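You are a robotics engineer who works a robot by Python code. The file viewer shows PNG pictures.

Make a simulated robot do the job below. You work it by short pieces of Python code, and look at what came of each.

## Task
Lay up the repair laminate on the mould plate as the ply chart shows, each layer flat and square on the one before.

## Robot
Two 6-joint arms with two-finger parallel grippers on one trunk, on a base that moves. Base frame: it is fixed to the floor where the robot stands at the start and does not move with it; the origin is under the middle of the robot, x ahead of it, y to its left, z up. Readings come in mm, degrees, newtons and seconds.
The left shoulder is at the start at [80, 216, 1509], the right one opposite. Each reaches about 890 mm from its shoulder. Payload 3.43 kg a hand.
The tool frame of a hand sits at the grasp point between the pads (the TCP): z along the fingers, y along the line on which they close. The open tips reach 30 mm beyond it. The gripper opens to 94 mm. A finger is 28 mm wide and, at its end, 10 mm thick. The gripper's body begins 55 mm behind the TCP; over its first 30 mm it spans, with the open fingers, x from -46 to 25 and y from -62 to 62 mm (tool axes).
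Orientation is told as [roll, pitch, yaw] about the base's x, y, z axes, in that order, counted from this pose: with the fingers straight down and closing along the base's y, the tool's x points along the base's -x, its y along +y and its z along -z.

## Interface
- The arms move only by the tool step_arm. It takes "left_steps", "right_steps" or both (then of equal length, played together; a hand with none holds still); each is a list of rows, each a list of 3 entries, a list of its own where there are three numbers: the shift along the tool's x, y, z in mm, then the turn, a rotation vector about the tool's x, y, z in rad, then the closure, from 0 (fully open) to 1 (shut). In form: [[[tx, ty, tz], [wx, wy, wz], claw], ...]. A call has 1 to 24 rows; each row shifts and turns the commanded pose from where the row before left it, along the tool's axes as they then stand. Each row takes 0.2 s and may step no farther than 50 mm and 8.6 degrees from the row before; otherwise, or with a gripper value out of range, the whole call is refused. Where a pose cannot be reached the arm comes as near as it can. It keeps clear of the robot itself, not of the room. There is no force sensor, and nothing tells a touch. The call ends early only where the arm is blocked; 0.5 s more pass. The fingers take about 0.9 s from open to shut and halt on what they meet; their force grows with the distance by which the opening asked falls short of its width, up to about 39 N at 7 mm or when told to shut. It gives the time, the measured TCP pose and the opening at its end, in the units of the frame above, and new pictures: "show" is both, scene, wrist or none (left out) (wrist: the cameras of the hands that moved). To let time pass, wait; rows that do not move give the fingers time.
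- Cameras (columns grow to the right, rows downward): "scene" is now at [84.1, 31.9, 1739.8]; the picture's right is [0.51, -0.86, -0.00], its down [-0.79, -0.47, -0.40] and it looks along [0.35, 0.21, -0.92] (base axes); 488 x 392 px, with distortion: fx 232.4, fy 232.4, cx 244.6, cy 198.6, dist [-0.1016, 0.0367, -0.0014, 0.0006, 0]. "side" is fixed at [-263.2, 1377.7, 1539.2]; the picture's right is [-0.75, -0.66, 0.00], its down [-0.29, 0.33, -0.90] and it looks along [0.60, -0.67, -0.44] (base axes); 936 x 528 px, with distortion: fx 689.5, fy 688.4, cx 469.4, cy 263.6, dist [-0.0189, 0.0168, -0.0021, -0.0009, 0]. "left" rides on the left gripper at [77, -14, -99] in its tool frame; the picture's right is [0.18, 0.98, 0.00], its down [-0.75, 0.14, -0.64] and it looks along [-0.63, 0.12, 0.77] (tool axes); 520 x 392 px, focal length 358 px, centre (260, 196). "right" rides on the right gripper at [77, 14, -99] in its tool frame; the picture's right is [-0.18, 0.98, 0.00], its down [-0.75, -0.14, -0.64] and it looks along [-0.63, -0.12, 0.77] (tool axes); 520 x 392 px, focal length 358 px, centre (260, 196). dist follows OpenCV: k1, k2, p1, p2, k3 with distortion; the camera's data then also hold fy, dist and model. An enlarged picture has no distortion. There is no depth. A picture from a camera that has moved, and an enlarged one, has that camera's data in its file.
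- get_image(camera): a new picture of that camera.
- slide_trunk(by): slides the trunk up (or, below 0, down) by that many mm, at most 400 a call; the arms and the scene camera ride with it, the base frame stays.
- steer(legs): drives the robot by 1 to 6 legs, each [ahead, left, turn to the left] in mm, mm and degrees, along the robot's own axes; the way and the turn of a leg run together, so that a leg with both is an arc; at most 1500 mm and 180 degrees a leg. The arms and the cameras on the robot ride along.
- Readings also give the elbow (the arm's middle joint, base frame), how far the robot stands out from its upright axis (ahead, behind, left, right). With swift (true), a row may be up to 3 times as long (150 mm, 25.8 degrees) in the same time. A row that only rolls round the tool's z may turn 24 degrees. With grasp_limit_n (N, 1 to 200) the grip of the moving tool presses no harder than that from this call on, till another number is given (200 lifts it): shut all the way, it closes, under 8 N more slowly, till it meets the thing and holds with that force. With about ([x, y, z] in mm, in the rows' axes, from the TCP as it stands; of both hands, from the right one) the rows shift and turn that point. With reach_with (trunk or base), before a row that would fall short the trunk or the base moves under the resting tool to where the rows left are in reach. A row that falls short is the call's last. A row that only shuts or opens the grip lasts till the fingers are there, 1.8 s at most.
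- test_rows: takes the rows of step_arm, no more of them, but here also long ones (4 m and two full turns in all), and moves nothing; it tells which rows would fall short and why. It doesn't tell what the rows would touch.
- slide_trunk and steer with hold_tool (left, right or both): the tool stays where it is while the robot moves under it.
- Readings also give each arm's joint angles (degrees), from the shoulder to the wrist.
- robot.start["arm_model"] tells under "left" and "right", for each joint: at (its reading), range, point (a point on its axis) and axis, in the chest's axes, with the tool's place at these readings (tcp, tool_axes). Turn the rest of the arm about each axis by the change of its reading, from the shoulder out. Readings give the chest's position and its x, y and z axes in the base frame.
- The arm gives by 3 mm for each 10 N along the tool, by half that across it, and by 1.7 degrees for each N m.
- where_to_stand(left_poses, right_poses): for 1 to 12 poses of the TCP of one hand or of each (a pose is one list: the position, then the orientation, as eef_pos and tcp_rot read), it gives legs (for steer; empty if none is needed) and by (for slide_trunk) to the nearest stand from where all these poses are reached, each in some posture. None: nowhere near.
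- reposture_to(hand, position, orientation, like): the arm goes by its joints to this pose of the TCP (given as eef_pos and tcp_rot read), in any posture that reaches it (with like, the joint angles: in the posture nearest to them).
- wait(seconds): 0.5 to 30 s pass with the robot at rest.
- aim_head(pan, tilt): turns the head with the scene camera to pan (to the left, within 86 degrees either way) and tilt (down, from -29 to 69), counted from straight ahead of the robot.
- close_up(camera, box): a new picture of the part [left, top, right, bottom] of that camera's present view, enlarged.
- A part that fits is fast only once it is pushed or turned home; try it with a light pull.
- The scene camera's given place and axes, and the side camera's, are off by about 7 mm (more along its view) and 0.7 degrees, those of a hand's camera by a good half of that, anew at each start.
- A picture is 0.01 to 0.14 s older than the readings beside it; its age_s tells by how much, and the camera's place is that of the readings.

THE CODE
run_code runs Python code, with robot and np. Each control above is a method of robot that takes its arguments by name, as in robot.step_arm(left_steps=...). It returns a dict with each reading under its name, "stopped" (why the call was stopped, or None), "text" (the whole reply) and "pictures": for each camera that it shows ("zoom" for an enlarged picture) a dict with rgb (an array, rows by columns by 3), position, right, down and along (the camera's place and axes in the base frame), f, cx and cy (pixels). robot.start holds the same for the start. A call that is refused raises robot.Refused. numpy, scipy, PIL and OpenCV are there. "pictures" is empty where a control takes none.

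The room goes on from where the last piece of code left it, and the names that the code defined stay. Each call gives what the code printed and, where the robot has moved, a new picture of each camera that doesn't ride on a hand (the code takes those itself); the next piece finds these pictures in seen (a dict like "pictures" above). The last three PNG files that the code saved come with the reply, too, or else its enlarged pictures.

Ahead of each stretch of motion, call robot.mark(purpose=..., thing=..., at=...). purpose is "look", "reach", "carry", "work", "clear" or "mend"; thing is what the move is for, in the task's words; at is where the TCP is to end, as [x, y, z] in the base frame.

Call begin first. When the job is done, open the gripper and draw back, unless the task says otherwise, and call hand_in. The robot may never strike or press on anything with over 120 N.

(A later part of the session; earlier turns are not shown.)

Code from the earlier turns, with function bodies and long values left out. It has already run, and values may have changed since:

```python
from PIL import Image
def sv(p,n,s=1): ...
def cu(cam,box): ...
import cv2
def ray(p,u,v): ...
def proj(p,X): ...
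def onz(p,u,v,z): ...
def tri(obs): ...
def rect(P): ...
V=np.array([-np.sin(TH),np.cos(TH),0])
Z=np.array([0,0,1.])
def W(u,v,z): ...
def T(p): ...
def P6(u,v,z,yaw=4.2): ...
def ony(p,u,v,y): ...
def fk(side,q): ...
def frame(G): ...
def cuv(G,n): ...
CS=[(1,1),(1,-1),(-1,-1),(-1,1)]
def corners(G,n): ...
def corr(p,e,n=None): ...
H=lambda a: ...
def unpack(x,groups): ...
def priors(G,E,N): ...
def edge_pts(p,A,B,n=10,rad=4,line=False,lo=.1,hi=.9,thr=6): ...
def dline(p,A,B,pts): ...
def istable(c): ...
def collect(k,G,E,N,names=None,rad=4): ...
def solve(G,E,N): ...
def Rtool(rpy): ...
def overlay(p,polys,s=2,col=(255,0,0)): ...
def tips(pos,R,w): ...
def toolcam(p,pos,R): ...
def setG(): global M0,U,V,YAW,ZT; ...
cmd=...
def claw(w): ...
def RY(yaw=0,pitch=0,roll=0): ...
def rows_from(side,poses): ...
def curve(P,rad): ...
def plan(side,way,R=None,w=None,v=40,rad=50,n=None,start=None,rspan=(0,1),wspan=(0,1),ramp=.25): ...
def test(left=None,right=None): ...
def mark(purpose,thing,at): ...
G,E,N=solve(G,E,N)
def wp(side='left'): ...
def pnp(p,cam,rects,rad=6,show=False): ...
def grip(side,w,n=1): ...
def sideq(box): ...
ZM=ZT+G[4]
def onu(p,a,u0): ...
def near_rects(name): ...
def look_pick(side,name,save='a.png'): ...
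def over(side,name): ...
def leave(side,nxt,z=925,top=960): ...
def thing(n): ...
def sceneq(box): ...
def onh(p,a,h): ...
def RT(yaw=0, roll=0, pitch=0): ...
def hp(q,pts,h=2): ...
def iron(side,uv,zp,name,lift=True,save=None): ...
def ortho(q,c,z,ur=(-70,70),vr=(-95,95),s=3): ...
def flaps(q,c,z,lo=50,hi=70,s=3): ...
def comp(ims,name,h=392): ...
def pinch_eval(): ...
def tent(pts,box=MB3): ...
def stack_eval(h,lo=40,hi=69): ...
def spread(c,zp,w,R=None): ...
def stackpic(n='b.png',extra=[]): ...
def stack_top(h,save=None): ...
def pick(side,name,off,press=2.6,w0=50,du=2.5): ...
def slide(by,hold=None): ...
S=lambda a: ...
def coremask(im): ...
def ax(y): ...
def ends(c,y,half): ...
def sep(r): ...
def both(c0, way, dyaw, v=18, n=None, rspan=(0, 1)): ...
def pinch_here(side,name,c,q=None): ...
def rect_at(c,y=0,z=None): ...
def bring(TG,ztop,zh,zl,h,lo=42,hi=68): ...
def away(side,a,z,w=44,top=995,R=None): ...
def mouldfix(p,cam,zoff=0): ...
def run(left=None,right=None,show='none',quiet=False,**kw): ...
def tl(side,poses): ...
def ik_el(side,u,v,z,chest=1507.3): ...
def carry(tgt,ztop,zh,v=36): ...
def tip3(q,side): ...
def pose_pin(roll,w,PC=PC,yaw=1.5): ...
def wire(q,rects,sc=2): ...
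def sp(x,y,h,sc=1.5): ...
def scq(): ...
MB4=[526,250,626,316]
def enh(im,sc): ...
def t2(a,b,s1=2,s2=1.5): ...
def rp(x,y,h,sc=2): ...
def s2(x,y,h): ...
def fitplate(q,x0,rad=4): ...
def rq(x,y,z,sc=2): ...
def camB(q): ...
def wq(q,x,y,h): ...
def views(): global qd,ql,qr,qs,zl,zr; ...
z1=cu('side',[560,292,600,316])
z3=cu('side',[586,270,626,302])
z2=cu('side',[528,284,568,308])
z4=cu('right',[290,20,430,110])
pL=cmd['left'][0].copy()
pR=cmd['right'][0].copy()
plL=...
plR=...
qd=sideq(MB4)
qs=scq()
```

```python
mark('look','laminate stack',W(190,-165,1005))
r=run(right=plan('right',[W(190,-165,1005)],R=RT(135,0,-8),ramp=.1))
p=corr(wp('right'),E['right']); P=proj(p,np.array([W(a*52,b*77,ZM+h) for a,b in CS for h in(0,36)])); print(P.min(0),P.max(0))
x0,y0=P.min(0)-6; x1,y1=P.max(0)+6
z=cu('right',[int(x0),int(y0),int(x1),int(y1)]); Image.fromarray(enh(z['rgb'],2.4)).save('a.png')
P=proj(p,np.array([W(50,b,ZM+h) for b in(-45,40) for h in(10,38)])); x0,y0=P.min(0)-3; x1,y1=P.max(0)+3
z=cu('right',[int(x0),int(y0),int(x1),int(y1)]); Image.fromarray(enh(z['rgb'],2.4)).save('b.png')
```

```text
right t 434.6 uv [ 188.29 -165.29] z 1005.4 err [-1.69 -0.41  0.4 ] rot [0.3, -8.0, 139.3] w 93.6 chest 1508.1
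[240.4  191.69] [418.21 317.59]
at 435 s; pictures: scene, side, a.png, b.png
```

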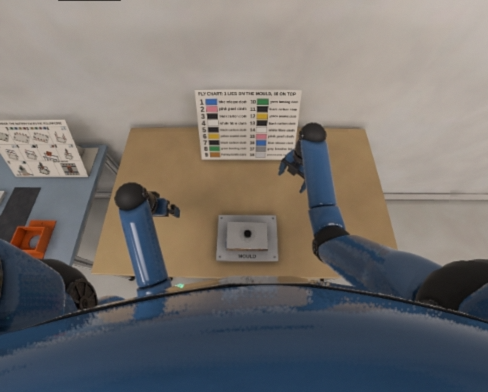

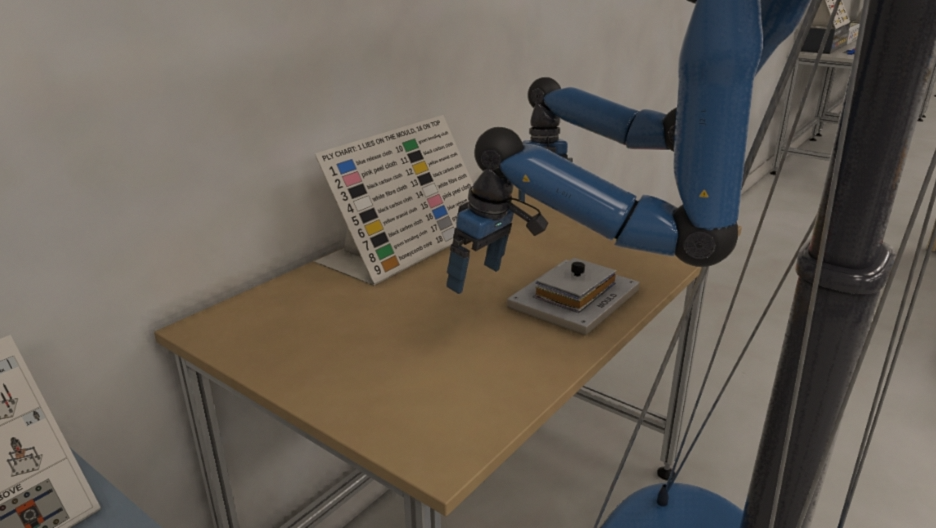

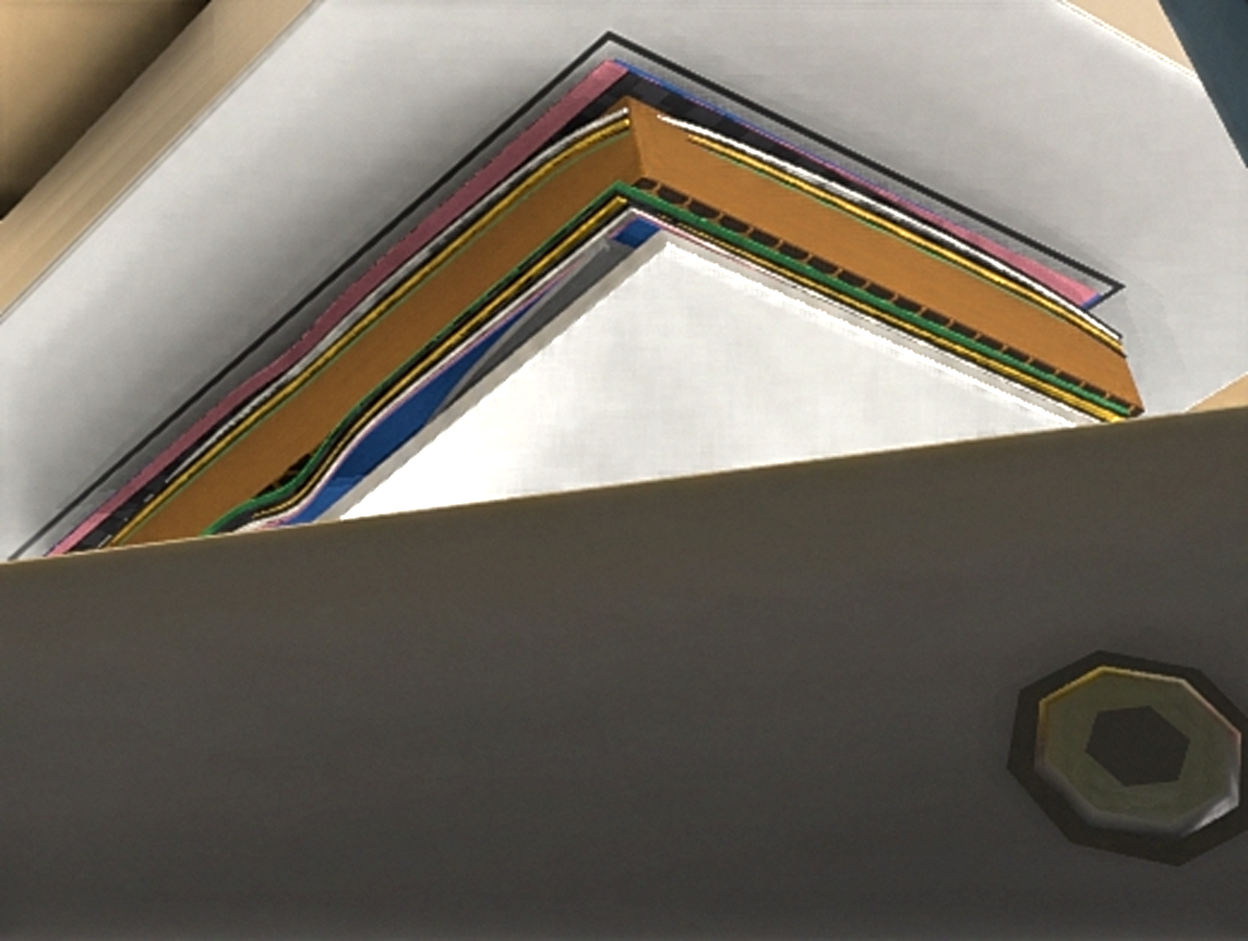

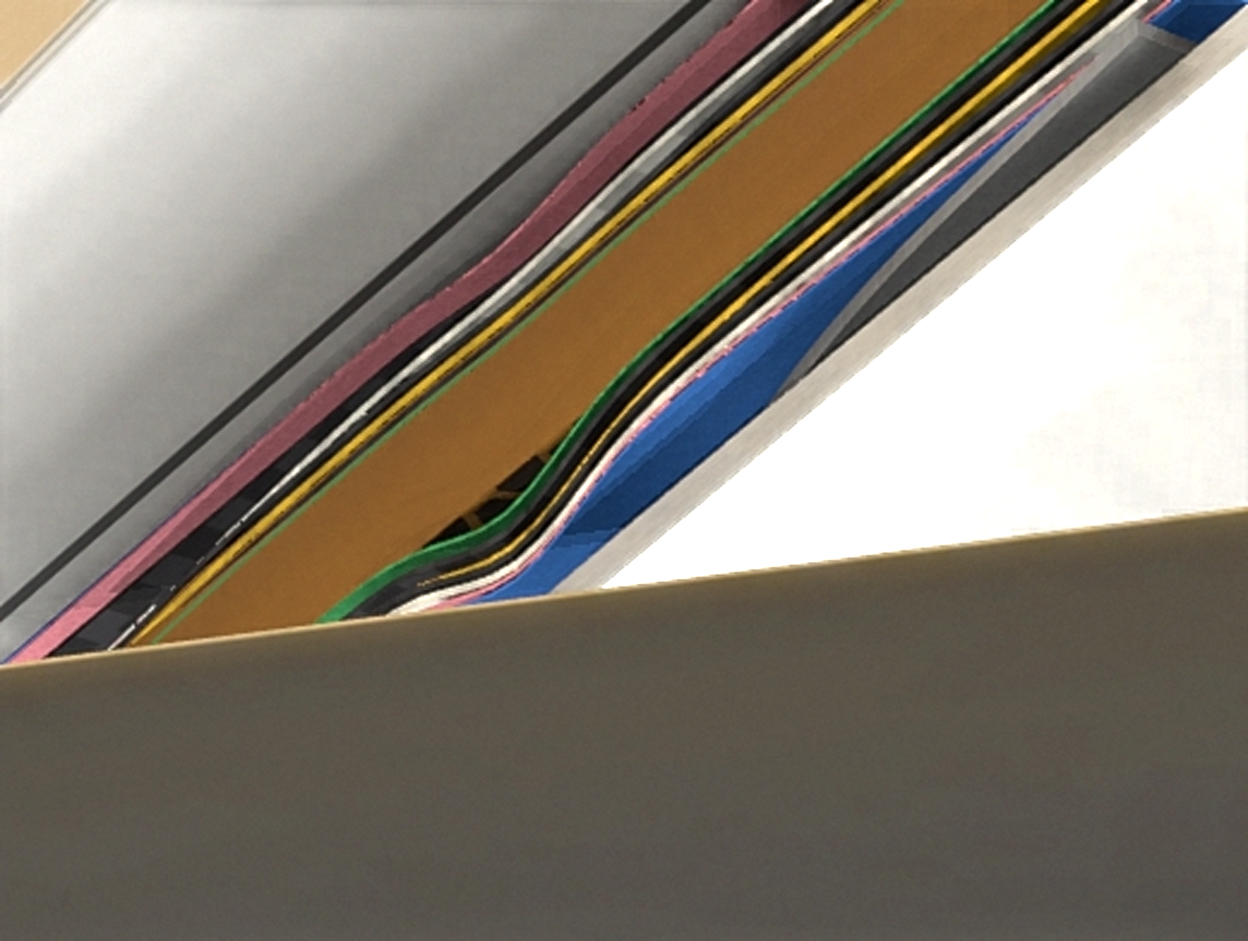

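Request:
hand_in()

```text
Handed in.
```

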